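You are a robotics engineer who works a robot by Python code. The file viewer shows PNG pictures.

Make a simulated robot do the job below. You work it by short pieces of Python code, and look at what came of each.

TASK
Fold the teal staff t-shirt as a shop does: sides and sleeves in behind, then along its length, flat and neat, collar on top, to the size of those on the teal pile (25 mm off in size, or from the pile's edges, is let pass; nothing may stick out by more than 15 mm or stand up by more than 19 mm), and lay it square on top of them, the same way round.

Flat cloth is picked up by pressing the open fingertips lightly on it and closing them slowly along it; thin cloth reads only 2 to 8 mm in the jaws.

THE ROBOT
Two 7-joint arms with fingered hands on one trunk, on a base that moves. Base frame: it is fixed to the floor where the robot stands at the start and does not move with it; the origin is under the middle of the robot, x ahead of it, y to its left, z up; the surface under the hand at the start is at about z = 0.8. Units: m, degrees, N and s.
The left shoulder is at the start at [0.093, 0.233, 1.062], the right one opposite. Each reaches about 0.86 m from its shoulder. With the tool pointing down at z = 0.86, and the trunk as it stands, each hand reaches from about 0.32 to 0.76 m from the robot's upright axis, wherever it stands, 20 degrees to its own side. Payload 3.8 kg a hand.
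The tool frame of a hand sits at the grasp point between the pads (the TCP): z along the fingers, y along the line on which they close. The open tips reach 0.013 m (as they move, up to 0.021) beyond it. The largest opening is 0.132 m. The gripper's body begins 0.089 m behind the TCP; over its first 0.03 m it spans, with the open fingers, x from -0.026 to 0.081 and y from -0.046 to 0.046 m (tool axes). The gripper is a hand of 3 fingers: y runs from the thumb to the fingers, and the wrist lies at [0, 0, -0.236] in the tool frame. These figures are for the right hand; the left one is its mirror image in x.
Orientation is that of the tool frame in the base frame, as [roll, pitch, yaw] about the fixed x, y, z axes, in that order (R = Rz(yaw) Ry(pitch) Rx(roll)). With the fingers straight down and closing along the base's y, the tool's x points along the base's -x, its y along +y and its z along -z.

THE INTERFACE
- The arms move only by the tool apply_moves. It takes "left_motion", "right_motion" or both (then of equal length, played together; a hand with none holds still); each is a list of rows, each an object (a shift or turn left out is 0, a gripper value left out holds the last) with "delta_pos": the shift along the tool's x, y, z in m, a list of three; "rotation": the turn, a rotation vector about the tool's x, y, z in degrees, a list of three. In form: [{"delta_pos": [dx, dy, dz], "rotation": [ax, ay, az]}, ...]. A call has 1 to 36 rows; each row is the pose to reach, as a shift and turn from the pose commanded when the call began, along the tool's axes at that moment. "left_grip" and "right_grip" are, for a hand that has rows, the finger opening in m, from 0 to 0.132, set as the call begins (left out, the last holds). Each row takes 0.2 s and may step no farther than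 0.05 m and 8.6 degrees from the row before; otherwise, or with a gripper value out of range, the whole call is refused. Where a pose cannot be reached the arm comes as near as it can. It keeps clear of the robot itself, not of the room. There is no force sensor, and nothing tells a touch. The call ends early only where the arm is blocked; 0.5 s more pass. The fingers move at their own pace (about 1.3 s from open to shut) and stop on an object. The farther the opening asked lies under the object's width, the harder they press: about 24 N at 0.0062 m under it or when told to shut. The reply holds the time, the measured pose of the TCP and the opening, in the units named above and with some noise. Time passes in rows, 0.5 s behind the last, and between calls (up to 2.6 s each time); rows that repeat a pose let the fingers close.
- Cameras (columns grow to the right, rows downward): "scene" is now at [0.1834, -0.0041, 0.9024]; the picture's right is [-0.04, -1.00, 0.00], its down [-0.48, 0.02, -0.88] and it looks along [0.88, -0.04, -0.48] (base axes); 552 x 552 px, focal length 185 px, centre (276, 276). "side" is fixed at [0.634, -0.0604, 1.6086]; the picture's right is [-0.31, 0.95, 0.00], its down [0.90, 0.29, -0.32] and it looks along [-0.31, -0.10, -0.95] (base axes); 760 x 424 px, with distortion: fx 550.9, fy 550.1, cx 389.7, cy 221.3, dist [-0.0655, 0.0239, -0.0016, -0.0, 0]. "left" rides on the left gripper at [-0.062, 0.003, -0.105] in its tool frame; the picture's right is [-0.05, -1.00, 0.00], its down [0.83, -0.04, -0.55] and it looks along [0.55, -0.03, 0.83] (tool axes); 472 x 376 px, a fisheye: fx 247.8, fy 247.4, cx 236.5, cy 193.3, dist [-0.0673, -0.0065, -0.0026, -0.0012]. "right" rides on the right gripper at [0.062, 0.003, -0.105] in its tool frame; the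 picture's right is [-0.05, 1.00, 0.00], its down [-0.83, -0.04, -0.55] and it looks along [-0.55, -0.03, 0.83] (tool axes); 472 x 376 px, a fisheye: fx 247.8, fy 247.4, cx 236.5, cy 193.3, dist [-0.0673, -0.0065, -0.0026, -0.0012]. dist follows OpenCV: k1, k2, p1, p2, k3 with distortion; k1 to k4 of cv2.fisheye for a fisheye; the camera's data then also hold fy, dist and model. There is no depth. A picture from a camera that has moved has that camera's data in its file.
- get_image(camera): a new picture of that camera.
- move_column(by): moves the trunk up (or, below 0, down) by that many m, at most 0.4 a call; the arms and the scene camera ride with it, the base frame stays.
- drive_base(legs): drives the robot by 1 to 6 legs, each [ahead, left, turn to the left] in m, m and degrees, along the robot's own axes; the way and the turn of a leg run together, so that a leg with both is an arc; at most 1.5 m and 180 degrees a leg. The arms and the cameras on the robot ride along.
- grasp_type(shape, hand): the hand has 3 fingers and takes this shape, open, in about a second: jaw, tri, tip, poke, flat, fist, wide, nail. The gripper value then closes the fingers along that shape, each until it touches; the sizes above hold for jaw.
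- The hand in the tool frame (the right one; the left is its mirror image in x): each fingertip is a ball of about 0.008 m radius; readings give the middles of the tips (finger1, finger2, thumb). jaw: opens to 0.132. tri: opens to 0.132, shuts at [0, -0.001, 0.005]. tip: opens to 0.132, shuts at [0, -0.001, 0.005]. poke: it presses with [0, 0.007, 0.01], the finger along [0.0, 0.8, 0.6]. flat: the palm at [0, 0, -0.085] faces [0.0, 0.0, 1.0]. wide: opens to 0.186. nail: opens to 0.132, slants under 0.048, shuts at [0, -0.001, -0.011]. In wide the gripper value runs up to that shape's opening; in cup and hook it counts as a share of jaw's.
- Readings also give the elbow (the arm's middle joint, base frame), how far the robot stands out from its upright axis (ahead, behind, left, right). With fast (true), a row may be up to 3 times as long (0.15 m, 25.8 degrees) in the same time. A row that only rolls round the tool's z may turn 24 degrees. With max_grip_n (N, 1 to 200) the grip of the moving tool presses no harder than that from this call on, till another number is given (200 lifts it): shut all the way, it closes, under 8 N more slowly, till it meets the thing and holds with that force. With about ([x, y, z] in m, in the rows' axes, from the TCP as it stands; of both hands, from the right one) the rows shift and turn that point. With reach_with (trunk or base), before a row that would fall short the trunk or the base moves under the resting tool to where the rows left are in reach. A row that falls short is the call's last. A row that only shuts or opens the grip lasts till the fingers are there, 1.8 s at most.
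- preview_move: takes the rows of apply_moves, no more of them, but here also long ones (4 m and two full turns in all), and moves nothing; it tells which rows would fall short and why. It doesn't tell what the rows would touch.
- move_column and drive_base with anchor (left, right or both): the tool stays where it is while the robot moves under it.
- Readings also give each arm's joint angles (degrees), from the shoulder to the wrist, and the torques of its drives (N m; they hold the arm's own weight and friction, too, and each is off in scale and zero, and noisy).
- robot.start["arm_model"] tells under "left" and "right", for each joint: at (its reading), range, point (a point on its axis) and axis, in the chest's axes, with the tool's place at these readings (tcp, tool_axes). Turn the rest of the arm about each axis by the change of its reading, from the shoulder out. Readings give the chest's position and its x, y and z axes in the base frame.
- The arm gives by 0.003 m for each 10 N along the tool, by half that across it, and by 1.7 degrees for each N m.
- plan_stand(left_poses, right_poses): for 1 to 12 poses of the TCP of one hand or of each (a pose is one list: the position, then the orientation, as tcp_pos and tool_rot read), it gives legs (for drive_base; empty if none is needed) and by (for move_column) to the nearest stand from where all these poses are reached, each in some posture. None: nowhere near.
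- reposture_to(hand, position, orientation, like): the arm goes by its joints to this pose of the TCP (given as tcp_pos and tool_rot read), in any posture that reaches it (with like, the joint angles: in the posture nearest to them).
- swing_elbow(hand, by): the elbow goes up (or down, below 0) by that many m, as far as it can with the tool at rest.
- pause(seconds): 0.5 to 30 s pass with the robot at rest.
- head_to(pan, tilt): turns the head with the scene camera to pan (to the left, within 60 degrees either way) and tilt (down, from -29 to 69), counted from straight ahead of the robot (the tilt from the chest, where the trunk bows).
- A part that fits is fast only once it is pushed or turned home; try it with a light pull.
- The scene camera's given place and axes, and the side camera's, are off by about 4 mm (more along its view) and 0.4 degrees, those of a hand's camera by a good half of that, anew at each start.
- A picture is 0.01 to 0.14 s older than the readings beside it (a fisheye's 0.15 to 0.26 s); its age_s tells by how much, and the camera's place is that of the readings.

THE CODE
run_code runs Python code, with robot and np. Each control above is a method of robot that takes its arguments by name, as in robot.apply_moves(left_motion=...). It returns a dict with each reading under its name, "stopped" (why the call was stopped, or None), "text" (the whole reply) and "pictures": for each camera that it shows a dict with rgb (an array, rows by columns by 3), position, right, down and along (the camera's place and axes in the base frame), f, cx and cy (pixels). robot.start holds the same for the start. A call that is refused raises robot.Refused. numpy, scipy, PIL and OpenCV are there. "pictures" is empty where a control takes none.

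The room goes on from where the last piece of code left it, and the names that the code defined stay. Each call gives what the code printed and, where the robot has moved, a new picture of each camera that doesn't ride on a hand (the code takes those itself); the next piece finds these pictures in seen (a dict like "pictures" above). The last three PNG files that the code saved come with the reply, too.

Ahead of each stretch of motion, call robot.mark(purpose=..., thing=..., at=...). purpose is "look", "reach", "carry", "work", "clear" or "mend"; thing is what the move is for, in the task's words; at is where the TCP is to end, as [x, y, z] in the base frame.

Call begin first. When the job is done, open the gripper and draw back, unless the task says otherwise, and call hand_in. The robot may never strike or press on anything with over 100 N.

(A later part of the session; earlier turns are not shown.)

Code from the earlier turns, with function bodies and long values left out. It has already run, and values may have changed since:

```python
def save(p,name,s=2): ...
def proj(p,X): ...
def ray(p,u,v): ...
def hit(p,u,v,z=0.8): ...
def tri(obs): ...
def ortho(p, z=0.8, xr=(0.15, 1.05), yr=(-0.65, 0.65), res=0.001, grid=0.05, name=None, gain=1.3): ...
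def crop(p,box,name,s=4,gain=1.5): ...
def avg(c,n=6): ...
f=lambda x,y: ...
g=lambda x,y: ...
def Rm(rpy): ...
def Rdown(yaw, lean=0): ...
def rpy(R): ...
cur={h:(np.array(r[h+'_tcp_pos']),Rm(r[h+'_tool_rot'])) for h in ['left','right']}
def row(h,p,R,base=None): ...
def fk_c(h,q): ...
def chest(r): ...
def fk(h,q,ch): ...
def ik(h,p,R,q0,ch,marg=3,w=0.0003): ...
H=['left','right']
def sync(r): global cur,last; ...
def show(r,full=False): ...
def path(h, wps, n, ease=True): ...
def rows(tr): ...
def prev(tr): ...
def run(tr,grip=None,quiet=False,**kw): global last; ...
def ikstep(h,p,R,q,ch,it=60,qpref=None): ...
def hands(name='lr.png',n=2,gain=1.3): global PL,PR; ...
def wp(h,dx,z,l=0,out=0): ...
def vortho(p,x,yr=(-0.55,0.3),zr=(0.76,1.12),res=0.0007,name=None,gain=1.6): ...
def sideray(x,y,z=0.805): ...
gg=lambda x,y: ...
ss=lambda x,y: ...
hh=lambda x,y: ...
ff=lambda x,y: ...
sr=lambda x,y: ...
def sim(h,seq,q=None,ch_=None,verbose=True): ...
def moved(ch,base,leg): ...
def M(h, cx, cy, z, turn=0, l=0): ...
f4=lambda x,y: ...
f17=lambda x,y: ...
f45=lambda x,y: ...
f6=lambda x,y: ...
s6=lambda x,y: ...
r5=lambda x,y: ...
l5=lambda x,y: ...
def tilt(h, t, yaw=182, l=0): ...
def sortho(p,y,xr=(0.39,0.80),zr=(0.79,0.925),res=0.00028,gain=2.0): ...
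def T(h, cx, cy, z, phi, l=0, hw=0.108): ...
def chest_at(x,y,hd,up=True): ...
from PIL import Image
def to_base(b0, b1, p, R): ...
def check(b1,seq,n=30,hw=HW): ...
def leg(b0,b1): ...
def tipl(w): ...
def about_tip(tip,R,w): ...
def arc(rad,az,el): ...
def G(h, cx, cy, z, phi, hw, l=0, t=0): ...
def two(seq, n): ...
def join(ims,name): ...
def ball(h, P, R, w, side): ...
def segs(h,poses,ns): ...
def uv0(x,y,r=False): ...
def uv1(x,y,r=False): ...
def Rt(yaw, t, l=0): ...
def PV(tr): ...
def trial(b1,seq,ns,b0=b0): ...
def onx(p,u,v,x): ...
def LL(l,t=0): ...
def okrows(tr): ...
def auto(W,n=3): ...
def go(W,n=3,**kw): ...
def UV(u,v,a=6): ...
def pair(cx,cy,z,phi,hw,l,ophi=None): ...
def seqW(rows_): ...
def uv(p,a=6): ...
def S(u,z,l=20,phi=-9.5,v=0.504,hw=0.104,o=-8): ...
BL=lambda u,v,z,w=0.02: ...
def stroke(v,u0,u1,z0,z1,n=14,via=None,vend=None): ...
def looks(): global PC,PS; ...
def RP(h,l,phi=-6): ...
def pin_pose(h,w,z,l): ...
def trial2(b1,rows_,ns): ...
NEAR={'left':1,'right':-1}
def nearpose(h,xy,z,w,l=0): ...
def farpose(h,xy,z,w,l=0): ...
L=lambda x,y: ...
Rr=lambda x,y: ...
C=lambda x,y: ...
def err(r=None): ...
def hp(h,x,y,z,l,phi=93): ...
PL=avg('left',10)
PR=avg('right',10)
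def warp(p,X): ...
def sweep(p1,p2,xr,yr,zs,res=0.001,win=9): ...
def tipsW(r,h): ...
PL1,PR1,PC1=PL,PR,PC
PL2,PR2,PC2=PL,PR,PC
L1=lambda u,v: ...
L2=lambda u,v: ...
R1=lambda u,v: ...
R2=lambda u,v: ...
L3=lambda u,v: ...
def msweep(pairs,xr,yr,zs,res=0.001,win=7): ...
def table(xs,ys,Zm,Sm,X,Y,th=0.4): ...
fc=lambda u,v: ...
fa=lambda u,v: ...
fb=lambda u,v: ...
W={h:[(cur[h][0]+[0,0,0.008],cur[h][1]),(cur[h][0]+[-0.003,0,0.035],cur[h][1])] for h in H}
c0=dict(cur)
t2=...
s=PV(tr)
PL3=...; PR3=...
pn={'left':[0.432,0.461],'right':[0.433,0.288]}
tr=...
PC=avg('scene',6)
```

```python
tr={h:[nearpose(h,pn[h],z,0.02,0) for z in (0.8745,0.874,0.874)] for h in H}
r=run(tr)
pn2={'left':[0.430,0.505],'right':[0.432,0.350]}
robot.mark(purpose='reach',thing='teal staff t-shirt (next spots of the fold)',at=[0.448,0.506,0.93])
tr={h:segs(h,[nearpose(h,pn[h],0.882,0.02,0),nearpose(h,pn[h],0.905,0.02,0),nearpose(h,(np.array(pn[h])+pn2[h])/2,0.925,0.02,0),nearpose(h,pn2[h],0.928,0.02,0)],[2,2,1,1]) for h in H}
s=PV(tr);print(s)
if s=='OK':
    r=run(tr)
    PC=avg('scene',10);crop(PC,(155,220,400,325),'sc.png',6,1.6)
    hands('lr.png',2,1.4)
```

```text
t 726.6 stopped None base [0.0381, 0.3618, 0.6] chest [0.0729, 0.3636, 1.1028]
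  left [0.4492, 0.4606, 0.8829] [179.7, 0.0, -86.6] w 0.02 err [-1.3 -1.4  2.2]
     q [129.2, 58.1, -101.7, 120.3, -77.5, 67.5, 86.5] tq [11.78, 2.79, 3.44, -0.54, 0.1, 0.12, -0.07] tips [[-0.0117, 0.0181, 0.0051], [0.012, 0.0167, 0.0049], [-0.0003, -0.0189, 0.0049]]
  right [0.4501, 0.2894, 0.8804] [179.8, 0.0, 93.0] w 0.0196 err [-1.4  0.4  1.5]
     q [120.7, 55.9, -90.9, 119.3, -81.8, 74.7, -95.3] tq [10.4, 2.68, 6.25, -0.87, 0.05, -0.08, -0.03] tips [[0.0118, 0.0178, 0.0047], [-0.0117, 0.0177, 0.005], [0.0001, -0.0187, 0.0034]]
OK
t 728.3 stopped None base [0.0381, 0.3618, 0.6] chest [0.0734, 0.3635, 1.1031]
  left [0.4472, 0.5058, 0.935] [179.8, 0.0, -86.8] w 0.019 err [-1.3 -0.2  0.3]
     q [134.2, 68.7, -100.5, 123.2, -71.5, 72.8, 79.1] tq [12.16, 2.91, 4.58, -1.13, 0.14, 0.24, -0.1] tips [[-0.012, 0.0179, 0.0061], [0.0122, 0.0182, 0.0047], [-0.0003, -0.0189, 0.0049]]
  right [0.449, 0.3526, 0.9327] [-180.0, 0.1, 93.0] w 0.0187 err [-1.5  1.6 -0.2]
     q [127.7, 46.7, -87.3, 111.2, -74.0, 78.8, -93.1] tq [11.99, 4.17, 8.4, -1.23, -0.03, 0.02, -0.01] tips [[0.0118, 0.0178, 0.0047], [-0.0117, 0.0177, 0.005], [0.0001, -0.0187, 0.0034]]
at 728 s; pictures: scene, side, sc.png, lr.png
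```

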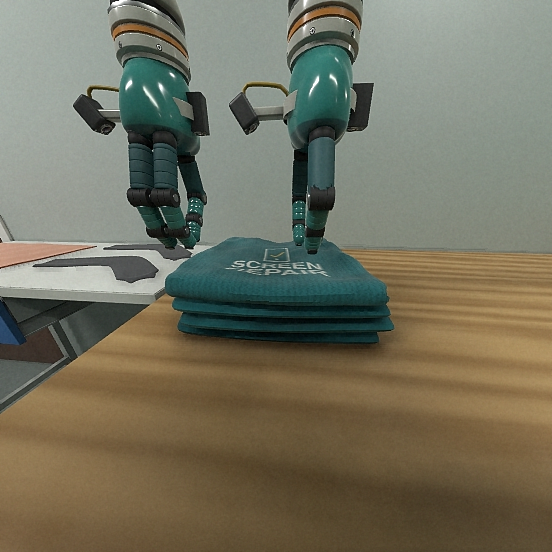

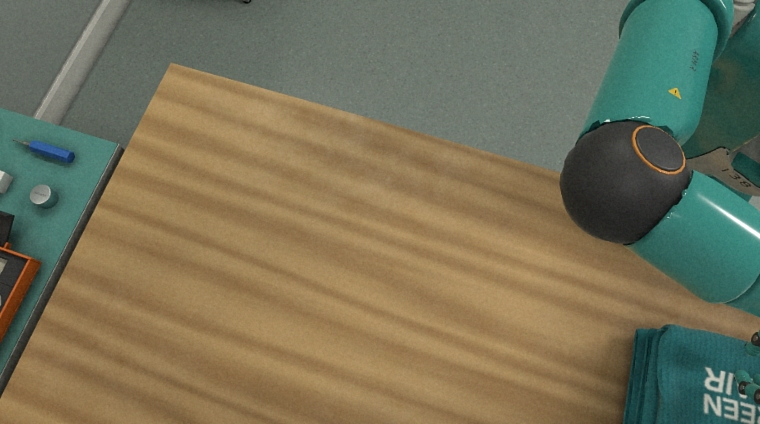

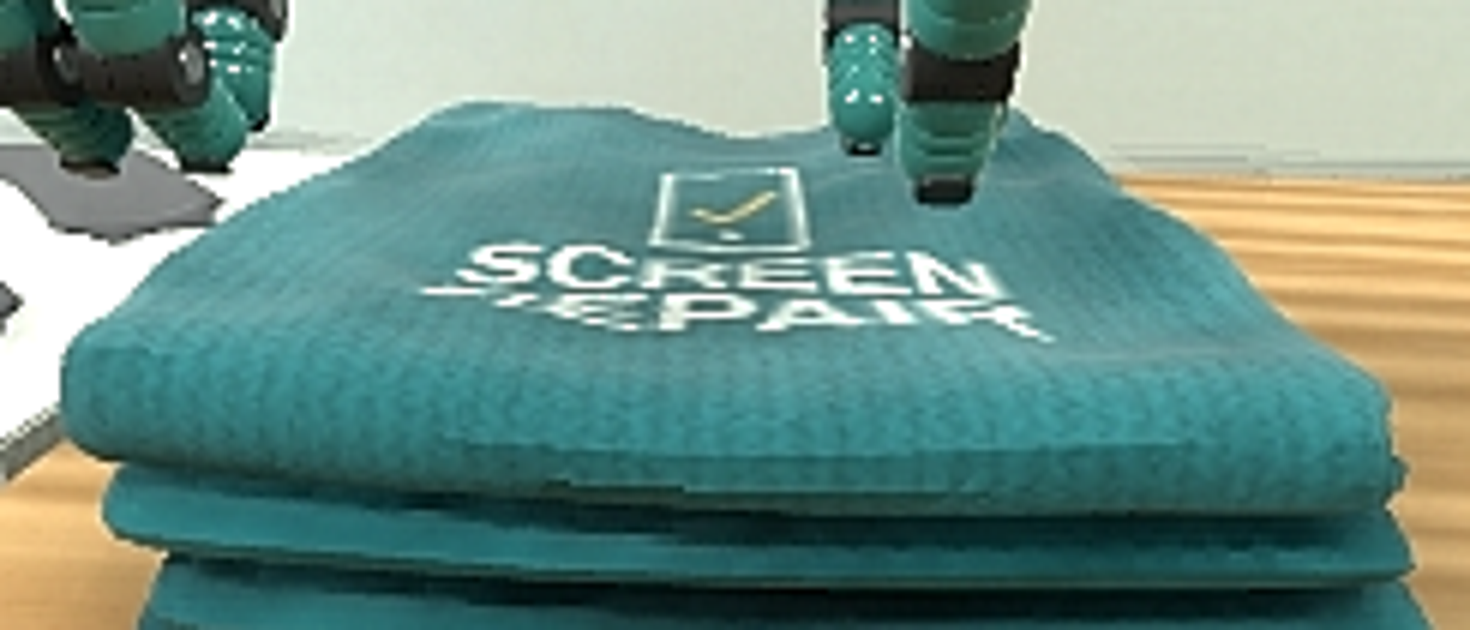

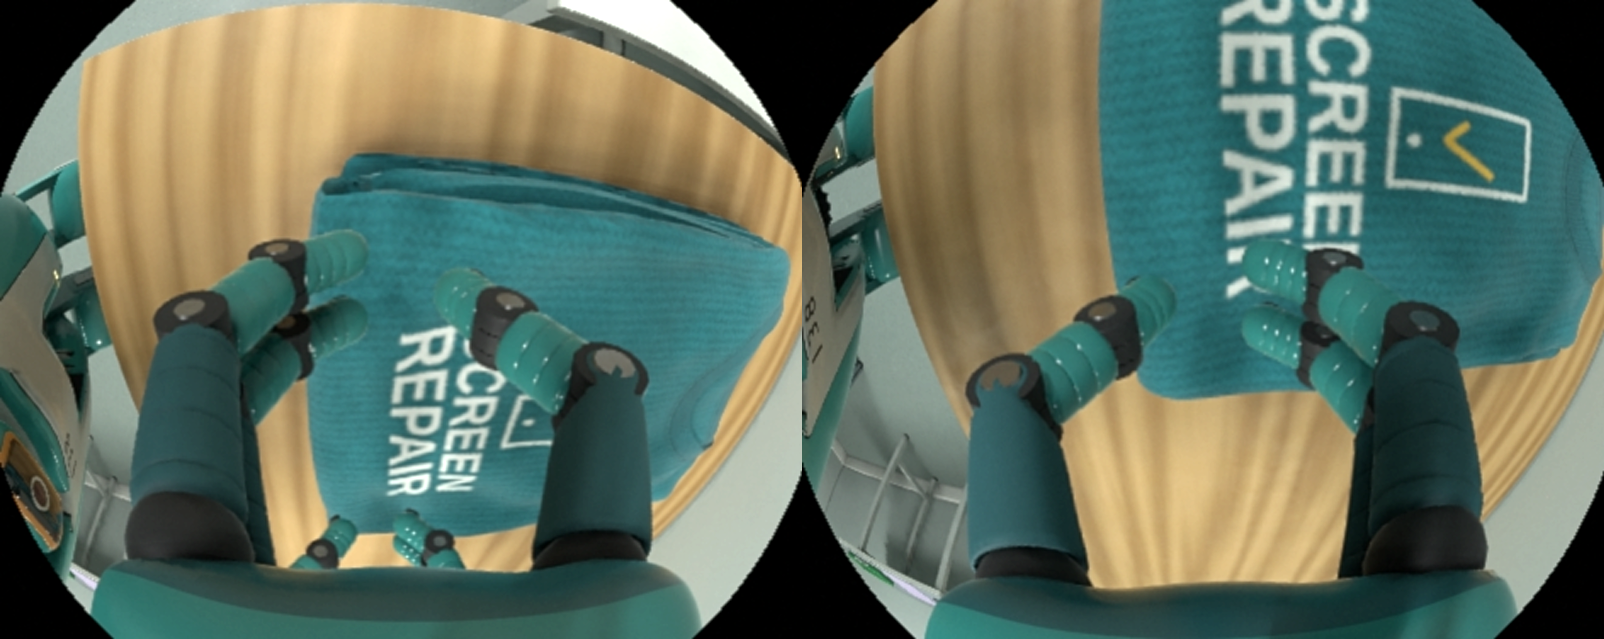

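```python
robot.mark(purpose='work',thing='teal staff t-shirt (pat the fold flat)',at=[0.448,0.506,0.881])
tr={h:segs(h,[nearpose(h,pn2[h],0.882,0.02,0),nearpose(h,pn2[h],0.876,0.02,0),nearpose(h,pn2[h],0.8742,0.02,0),nearpose(h,pn2[h],0.874,0.02,0)],[3,2,1,1]) for h in H}
print(PV(tr))
r=run(tr)
PC=avg('scene',4);crop(PC,(155,220,400,325),'sc.png',6,1.6)
```

```text
OK
t 730.2 stopped None base [0.0381, 0.3618, 0.6] chest [0.0729, 0.3635, 1.1031]
  left [0.447, 0.5051, 0.8826] [179.9, 0.0, -86.7] w 0.021 err [-1.5 -0.9  1.9]
     q [128.3, 66.2, -102.9, 124.1, -79.1, 67.9, 82.3] tq [11.02, 2.66, 3.33, -0.03, 0.02, -0.02, -0.11] tips [[-0.012, 0.0181, 0.006], [0.0122, 0.0182, 0.0047], [-0.0003, -0.0189, 0.0049]]
  right [0.4495, 0.3533, 0.88] [179.9, 0.0, 93.0] w 0.0204 err [-1.   2.3  1.1]
     q [122.6, 44.6, -90.3, 111.9, -80.6, 74.9, -91.2] tq [11.25, 3.01, 6.37, -0.93, -0.05, -0.15, -0.02] tips [[0.0118, 0.0178, 0.0047], [-0.0117, 0.0177, 0.005], [0.0001, -0.0187, 0.0034]]
at 730 s; pictures: scene, side, sc.png
```

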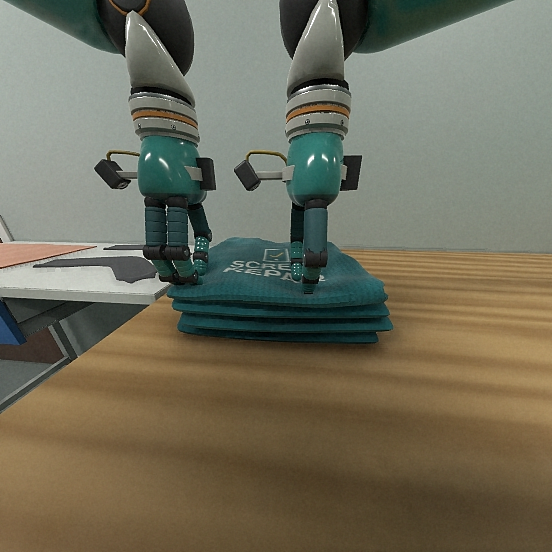

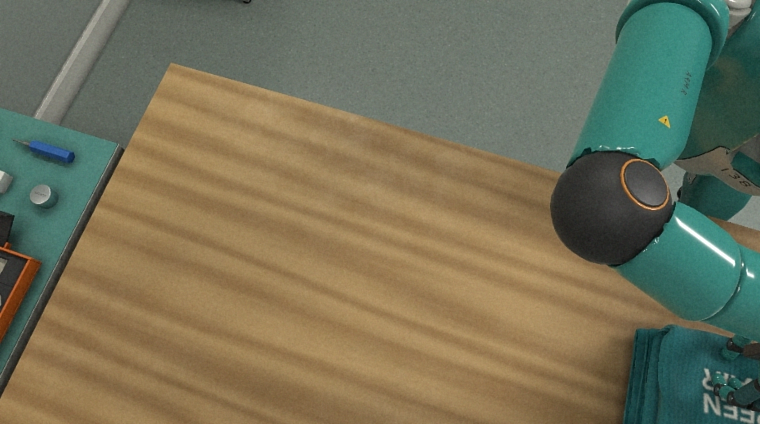

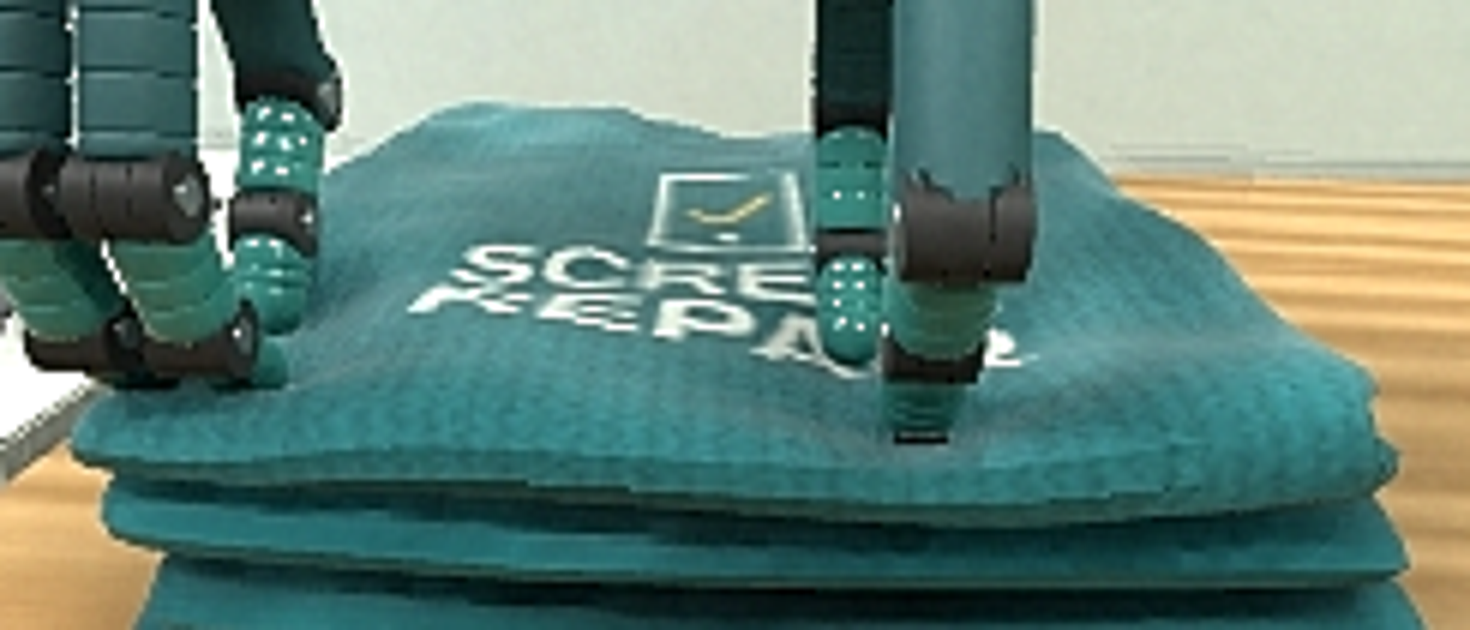

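```python
robot.mark(purpose='clear',thing='teal staff t-shirt (hands off)',at=[0.46,0.51,1.0])
end={'left':[0.442,0.512],'right':[0.445,0.340]}
tr={h:segs(h,[nearpose(h,pn2[h],0.882,0.02,0),nearpose(h,pn2[h],0.905,0.02,0),nearpose(h,end[h],0.975,0.02,0),nearpose(h,end[h],0.99,0.02,0)],[2,2,2,1]) for h in H}
s=PV(tr);print(s)
if s=='OK':
    r=run(tr)
    PC=avg('scene',12);crop(PC,(155,220,400,325),'sc.png',6,1.6)
    hands('lr.png',8,1.4)
    PL4,PR4,PC4=PL,PR,PC
    a=ortho(PL,0.872,(0.38,0.80),(0.22,0.60),0.0005,0.05,None,1.5)
    b=ortho(PR,0.872,(0.38,0.80),(0.22,0.60),0.0005,0.05,None,1.5)
    Image.fromarray(np.hstack([a,b])).save('o2.png')
```

```text
OK
t 732.1 stopped None base [0.0381, 0.3618, 0.6] chest [0.0735, 0.3634, 1.1025]
  left [0.4601, 0.5131, 0.9978] [179.9, 0.0, -86.8] w 0.0197 err [-0.4  0.1  1.1]
     q [138.9, 70.9, -96.5, 117.6, -64.2, 81.0, 73.5] tq [12.08, 1.19, 4.77, -1.16, -0.01, 0.18, -0.01] tips [[-0.0121, 0.0181, 0.006], [0.0128, 0.0183, 0.0062], [-0.0003, -0.0189, 0.0049]]
  right [0.4627, 0.3419, 0.9952] [179.9, -0.1, 93.1] w 0.0195 err [-0.8  0.9  0.3]
     q [131.6, 49.9, -83.0, 107.0, -67.8, 85.5, -98.4] tq [12.06, 3.14, 7.74, -1.85, 0.02, 0.19, -0.09] tips [[0.0118, 0.0178, 0.0047], [-0.0117, 0.0177, 0.005], [0.0001, -0.0187, 0.0034]]
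at 732 s; pictures: scene, side, sc.png, lr.png, o2.png
```

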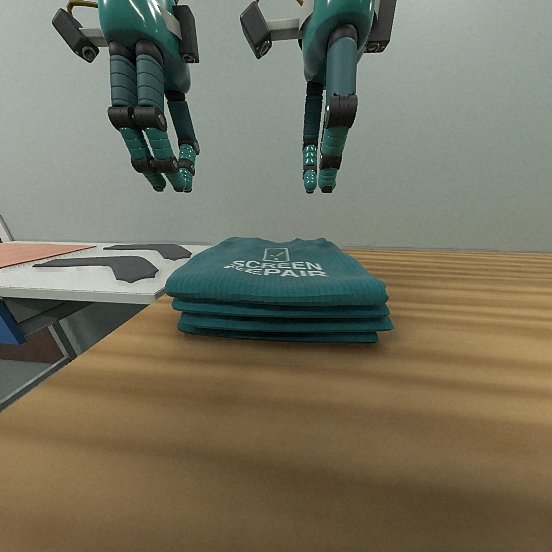

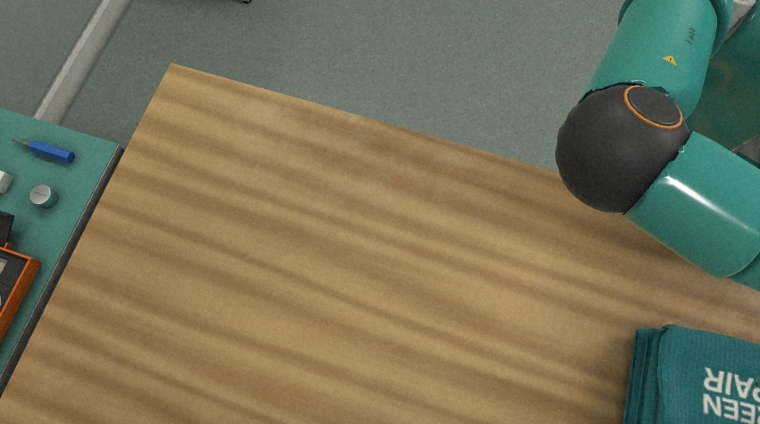

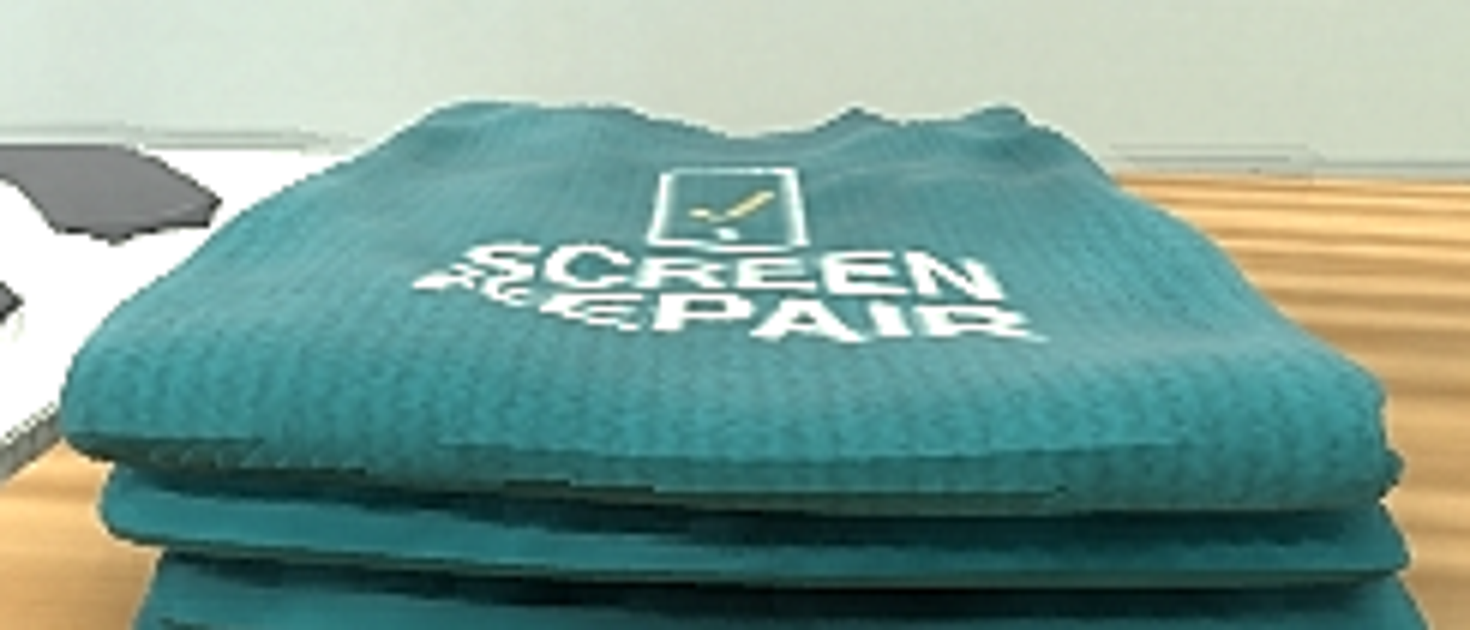

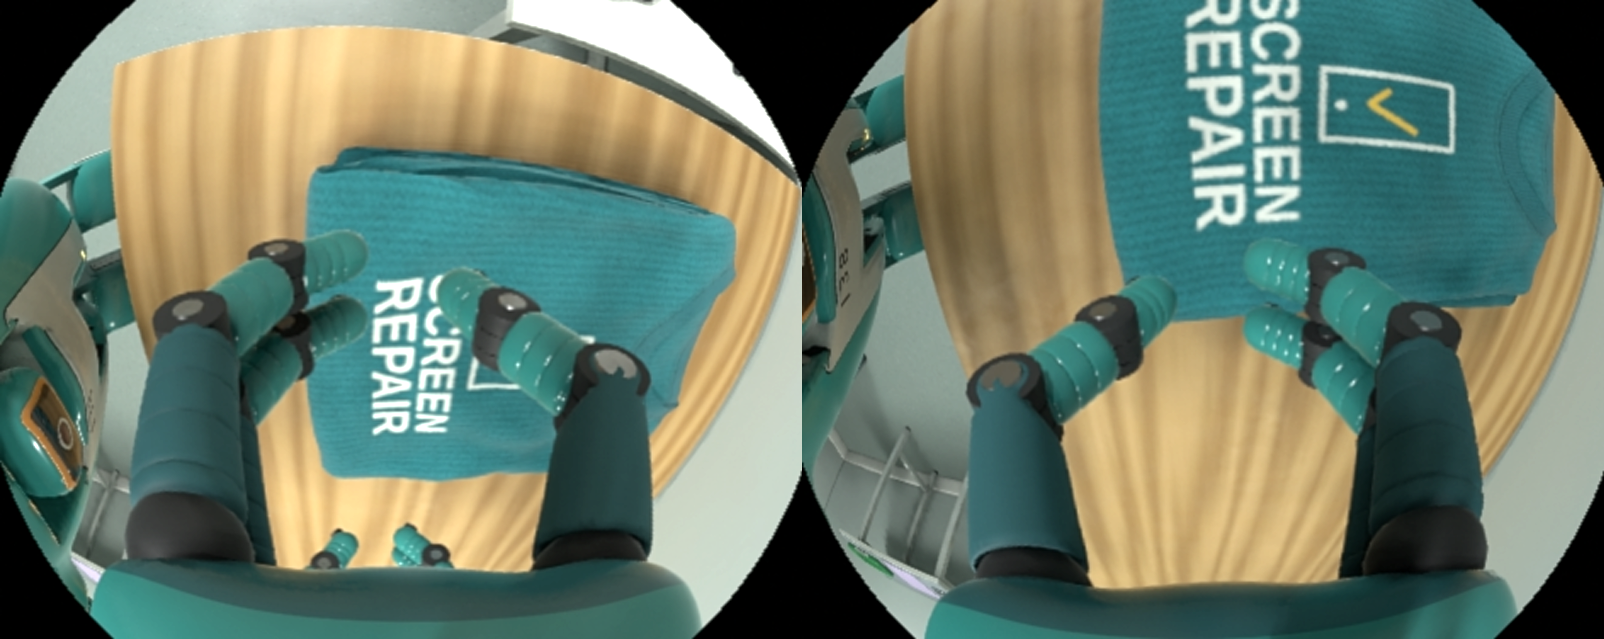

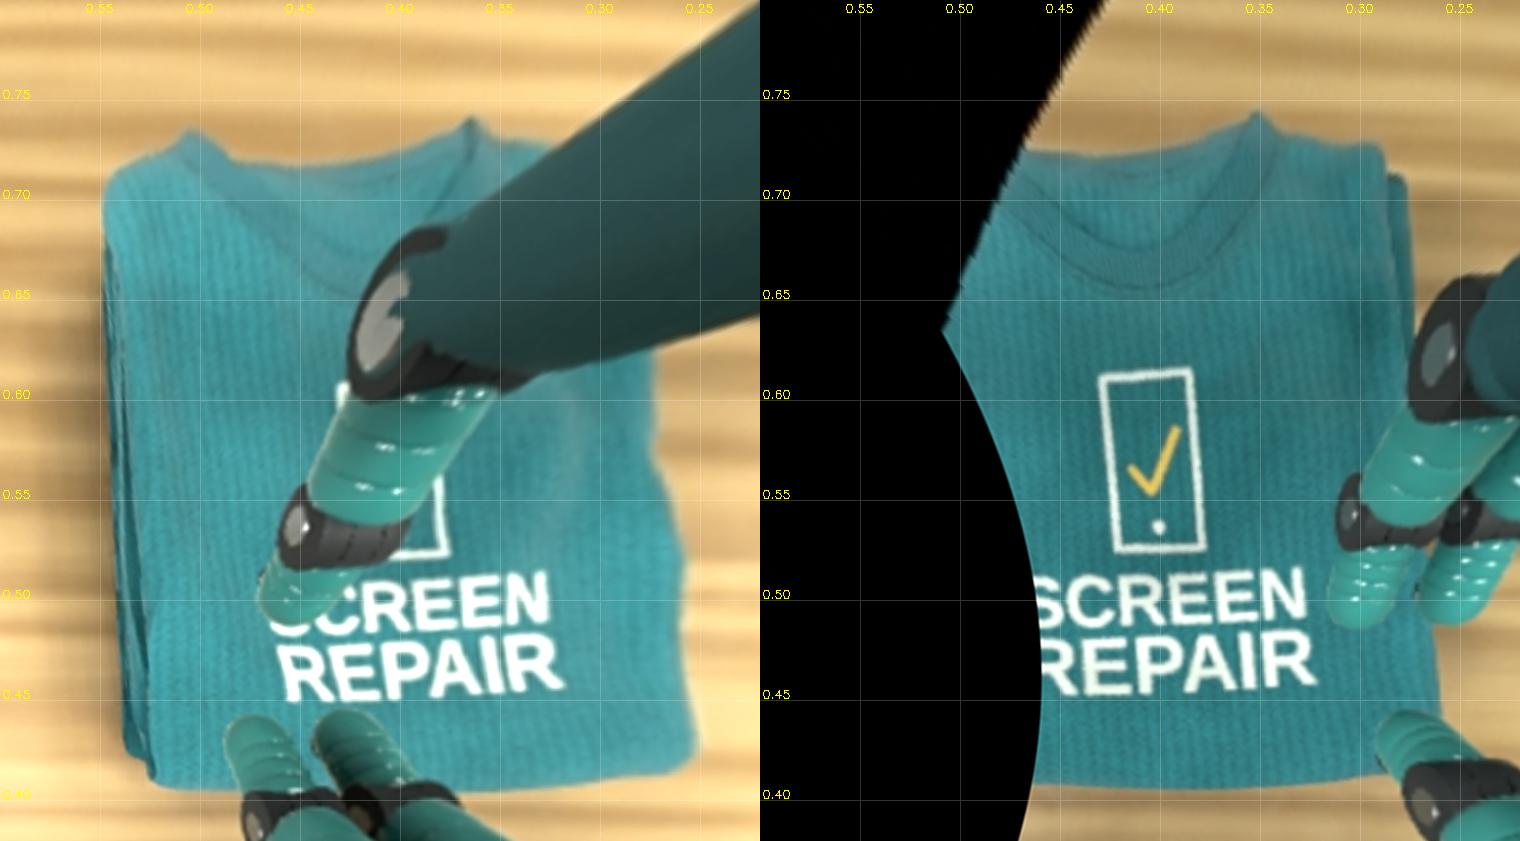

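```python
xs,ys,Zm,Sm=msweep([(PL4,PR4)],(0.39,0.78),(0.24,0.56),np.arange(0.855,0.905,0.0005),win=5)
table(xs,ys,Zm,Sm,np.arange(0.53,0.405,-0.01),np.arange(0.48,0.26,-0.01),0.45)
fc=lambda u,v:(PC4,155+u/6-0.42,220+v/6-0.42)
Rb=hit(PL4,375/1.7,280/1.7,0.884);print('R bottom-left',Rb,onx(*fc(415,287),Rb[0]))
def ony(p,u,v,y):
    d=ray(p,u,v); return p['position']+d*(y-p['position'][1])/d[1]
def online(p,u,v,y0,k=0.058):
    d=ray(p,u,v);o=p['position'];t=(y0+k*(o[0]-0.42)-o[1])/(d[1]-k*d[0]);return o+t*d
g=PC4['rgb'].astype(float)
cl=(g[...,0]<0.62*g[...,1])&(g[...,2]>0.85*g[...,1])
print('left edge silhouettes (edge 8 mm inside the side)')
for u in range(168,232,5):
    v=228+np.argmax(cl[228:300,u]); print(u,v,np.round(online(PC4,u,v-0.5,0.516),3))
print('right')
for u in range(386,320,-5):
    v=228+np.argmax(cl[228:300,u]); print(u,v,np.round(online(PC4,u,v-0.5,0.274),3))
crop(avg('side',10),(610,300,760,424),'s.png',7,1.7)
```

```text
480  470  460  450  440  430  420  410  400  390  380  370  360  350  340  330  320  310  300  290  280  270
0.530    .   68   67    .    .    .    .    .   97   95   73   74   76   76   56   57   58  105    .    .    .    .
0.520    .    .   68    .    .   93    .    .    .    .    .   76   76   76   75   74   72    .    .    .    .    .
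0.510    .    .    .    .    .    .    .    .  102  102  102   76    .   76   74   73   73    .    .    .    .    .
0.500    .   79    .    .    .    .   74    .   74    .    .   75    .   75   73   73   73    .    .    .   80    .
0.490    .    .   95    .    .    .    .   74   73   55    .    .    .    .   73   73   73    .    .   93   79   67
0.480    .   71    .    .    .    .    .    .    .   74   75   73   73   73    .   74   73   74    .   76   78    .
0.470    .   71   72    .   78    .    .   76    .   76   75   73   73   74   57   74   74   74   74   75   78   77
0.460    .   78   74    .   79    .    .   76   76   77   76   73   75   75   75   73   75   75   76   77   78   76
0.450    .    .    .    .    .    .    .   77   77   76   76   75  102   95   78   69   78   78    .   80    .   76
0.440    .    .    .   82    .    .  102  101  100   68   94   67   78   78   79   79   58   59   59   59    .   78
0.430    .    .   83   81    .    .    .  101   94   93   77   77   78   79   80   81   82   83   60    .    .    .
0.420    .    .    .    .    .    .    .    .    .    .   58   78   79   80   81  101  101   84   83    .  105  101
0.410    .    .    .    .    .    .    .    .    .    .    .    .    .   58   59   59   86   83   82   76    .    .
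R bottom-left [0.449 0.463 0.884] [0.449 0.461 0.893]
left edge silhouettes (edge 8 mm inside the side)
168 279 [0.417 0.516 0.889]
173 276 [0.427 0.516 0.889]
178 276 [0.437 0.517 0.885]
183 273 [0.449 0.518 0.884]
188 270 [0.463 0.518 0.883]
193 258 [0.483 0.52  0.895]
198 255 [0.5   0.521 0.895]
203 253 [0.518 0.522 0.893]
208 253 [0.538 0.523 0.888]
213 269 [0.551 0.524 0.853]
218 268 [0.577 0.525 0.846]
223 269 [0.606 0.527 0.833]
228 242 [0.663 0.53  0.882]
right
386 296 [0.417 0.274 0.879]
381 283 [0.431 0.275 0.888]
376 280 [0.443 0.275 0.887]
371 280 [0.454 0.276 0.882]
366 280 [0.467 0.277 0.876]
361 269 [0.487 0.278 0.884]
356 262 [0.508 0.279 0.888]
351 258 [0.53  0.28  0.888]
346 256 [0.554 0.282 0.884]
341 254 [0.582 0.283 0.88 ]
336 253 [0.615 0.285 0.874]
331 244 [0.662 0.288 0.882]
326 243 [0.712 0.291 0.874]
321 243 [0.773 0.294 0.861]
at 732 s; pictures: s.png
```

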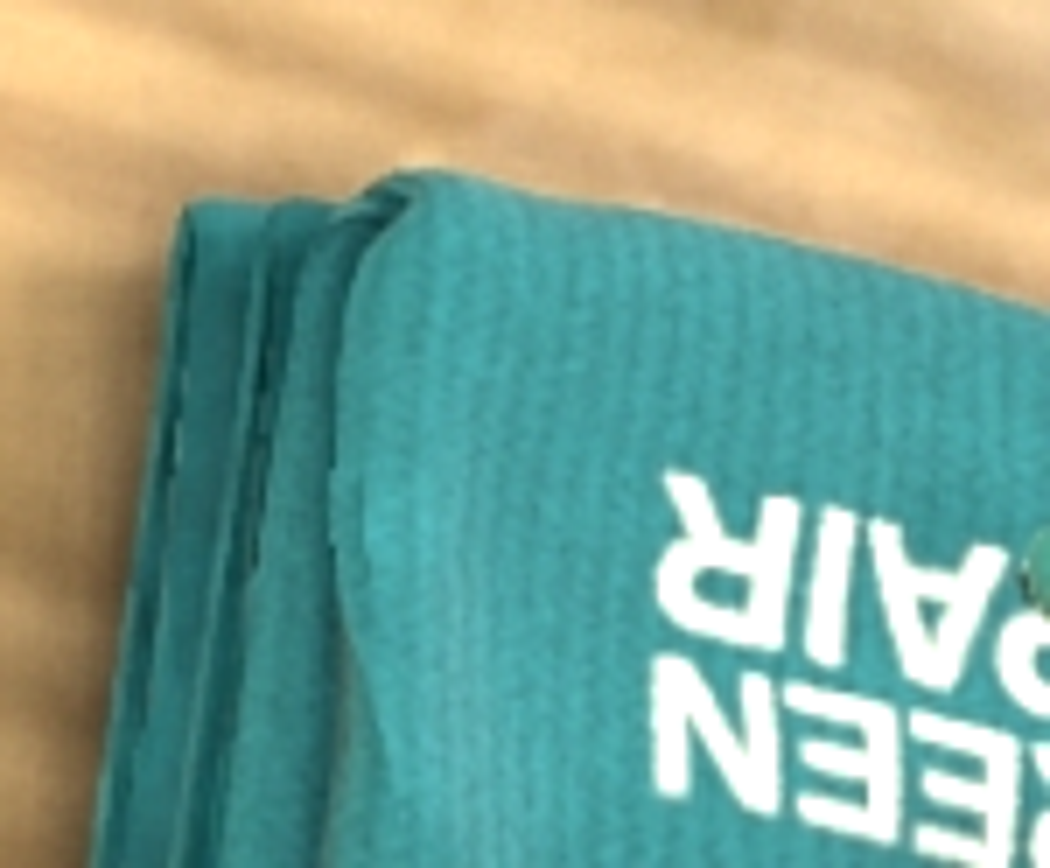

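```python
pn={'left':[0.440,0.463],'right':[0.434,0.281]}
ph={'left':126,'right':94}; w=0.068
def np2(h,z): return ball(h,(*pn[h],z),RP(h,0,ph[h]),w,NEAR[h])
for h in H:
    p,R=np2(h,0.876); print(h,np.round(p,3),np.round(p+R@np.array([0,-NEAR[h]*(0.0085+w/2),0.005]),3))
robot.mark(purpose='work',thing='teal staff t-shirt (pat the last raised spots flat)',at=[0.474,0.488,0.882])
tr={h:segs(h,[np2(h,0.91),np2(h,0.882),np2(h,0.8765),np2(h,0.875),np2(h,0.875)],[5,3,2,1,1]) for h in H}
s=PV(tr);print(okrows(tr),s)
if s=='OK' and okrows(tr):
    r=run(tr,grip=w)
    PC=avg('scene',4);crop(PC,(155,220,400,325),'sc.png',6,1.6)
    hands('lr.png',2,1.4)
```

```text
left [0.474 0.488 0.883] [0.509 0.513 0.878]
right [0.476 0.284 0.881] [0.519 0.287 0.876]
True OK
t 735.0 stopped None base [0.0381, 0.3618, 0.6] chest [0.0733, 0.3637, 1.1018]
  left [0.4737, 0.4867, 0.8829] [179.5, 0.2, -54.0] w 0.0673 err [-0.7 -1.3  1.2]
     q [131.2, 61.1, -106.2, 116.9, -75.1, 65.9, 111.2] tq [11.48, 3.01, 3.33, -0.54, 0.17, 0.02, -0.09] tips [[-0.0122, 0.041, 0.0053], [0.0117, 0.0418, 0.0049], [0.0001, -0.0427, 0.0038]]
  right [0.4754, 0.2841, 0.8804] [179.9, -0.1, 94.2] w 0.0677 err [-1.   0.1  0.5]
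     q [120.3, 56.2, -91.0, 114.6, -80.9, 75.2, -101.6] tq [11.16, 3.15, 6.82, -0.77, -0.02, -0.05, 0.01] tips [[0.0118, 0.0422, 0.0045], [-0.0121, 0.0421, 0.005], [-0.0004, -0.0434, 0.0037]]
at 735 s; pictures: scene, side, sc.png, lr.png
```

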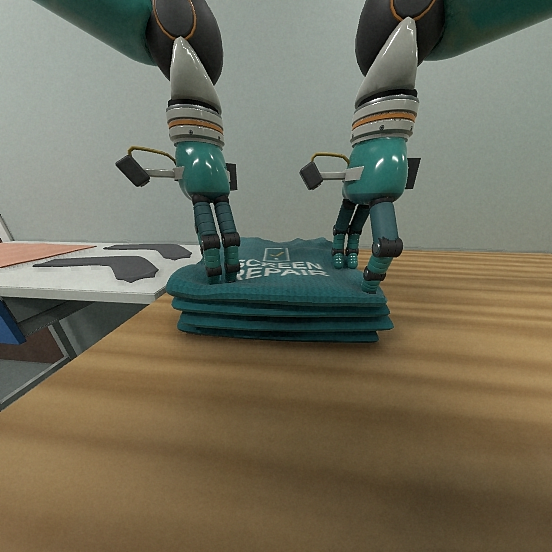

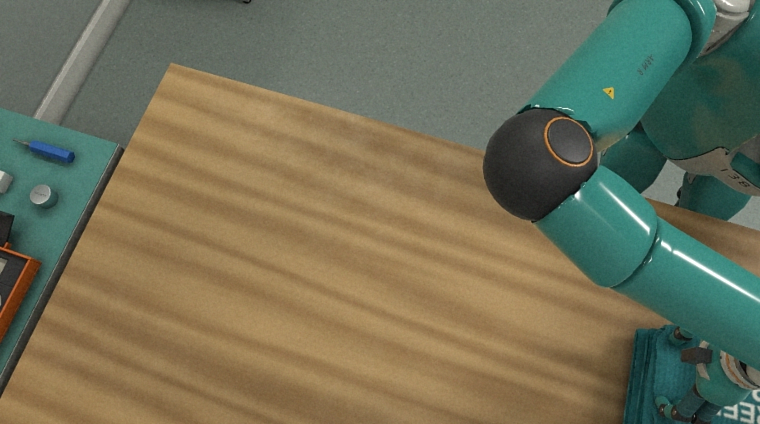

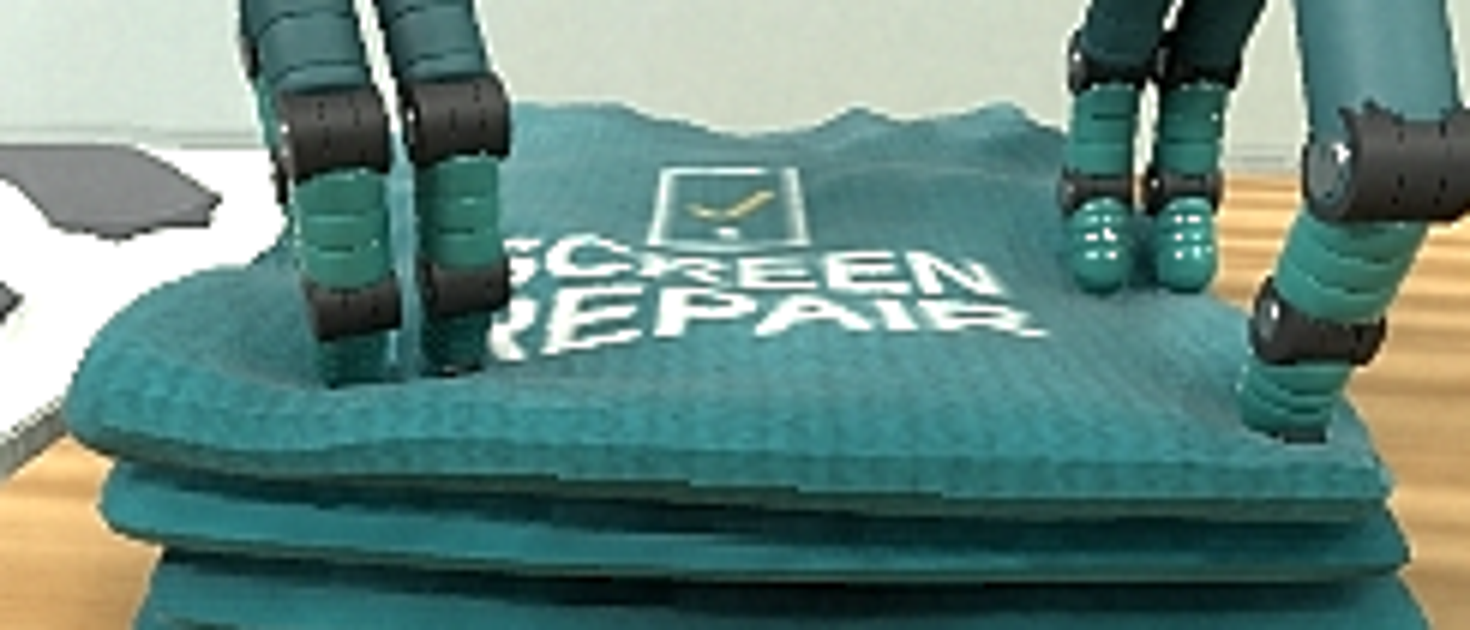

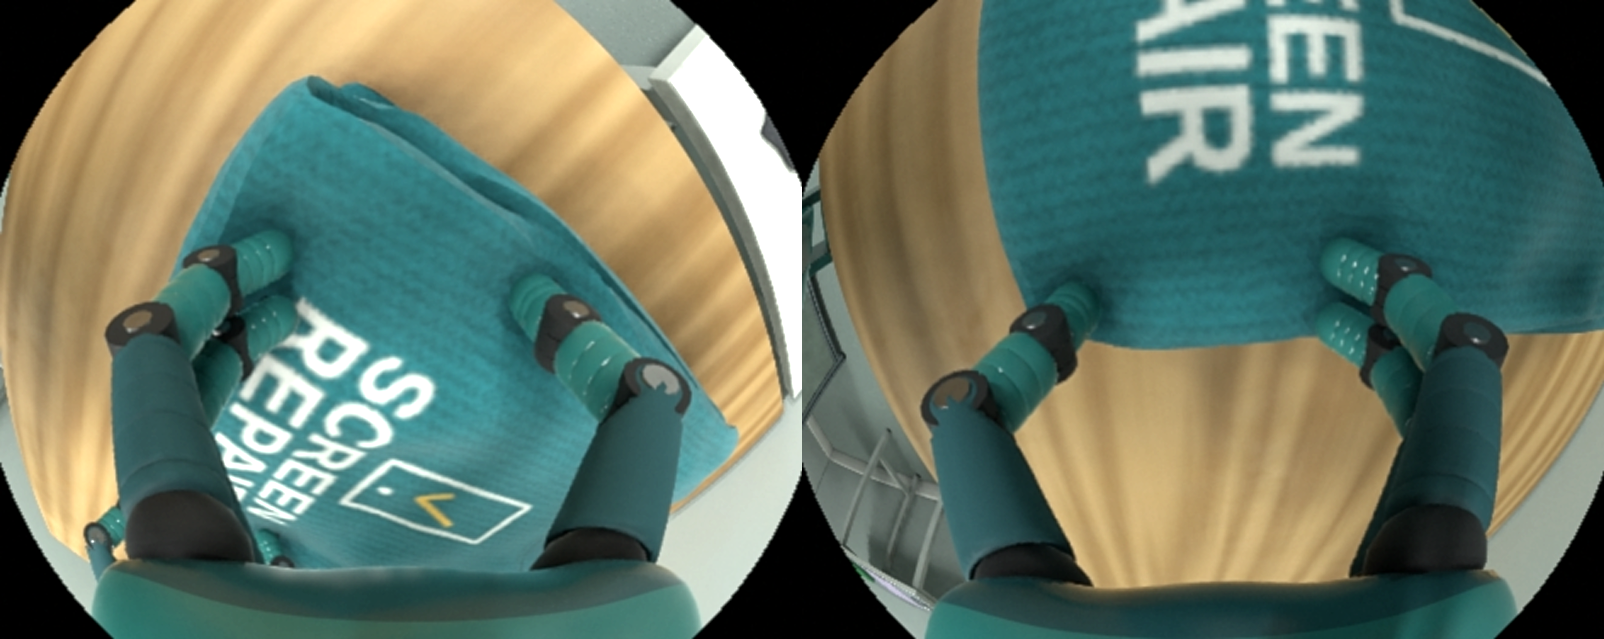

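```python
robot.mark(purpose='clear',thing='teal staff t-shirt (hands clear)',at=[0.44,0.53,1.03])
tr={h:segs(h,[np2(h,0.881),np2(h,0.895),np2(h,0.915)],[2,2,1]) for h in H}
r=run(tr,quiet=True)
W={'left':[hp('left',0.465,0.50,0.97,0,112),hp('left',0.45,0.53,1.03,0,96)],'right':[hp('right',0.47,0.28,0.97,0,93),hp('right',0.45,0.27,1.03,0,93)]}
r=go(W,6,grip=0.12)
PC=avg('scene',12);crop(PC,(155,220,400,325),'sc.png',6,1.6)
hands('lr.png',8,1.4)
PL5,PR5,PC5=PL,PR,PC
a=ortho(PL,0.872,(0.38,0.80),(0.22,0.60),0.0005,0.05,None,1.5)
b=ortho(PR,0.872,(0.38,0.80),(0.22,0.60),0.0005,0.05,None,1.5)
Image.fromarray(np.hstack([a,b])).save('o2.png')
```

```text
t 738.0 stopped None base [0.0381, 0.3618, 0.6] chest [0.0735, 0.3638, 1.1019]
  left [0.4482, 0.5304, 1.0323] [180.0, -0.2, -83.7] w 0.1199 err [-1.8  0.4  1.4]
     q [142.3, 75.1, -94.6, 118.1, -60.5, 85.6, 74.6] tq [10.96, 0.82, 4.54, -1.76, 0.05, 0.15, -0.05] tips [[-0.0115, 0.0676, 0.0057], [0.0122, 0.0676, 0.0057], [-0.0002, -0.0693, 0.0035]]
  right [0.4486, 0.2697, 1.0296] [179.8, -0.2, 93.2] w 0.1203 err [-1.4 -0.3  0.5]
     q [133.8, 63.7, -81.6, 114.8, -63.5, 89.0, -103.1] tq [10.78, 2.13, 7.46, -2.1, 0.02, 0.19, -0.02] tips [[0.0115, 0.0686, 0.0061], [-0.0118, 0.0676, 0.0047], [0.0003, -0.069, 0.0035]]
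at 738 s; pictures: scene, side, sc.png, lr.png, o2.png
```

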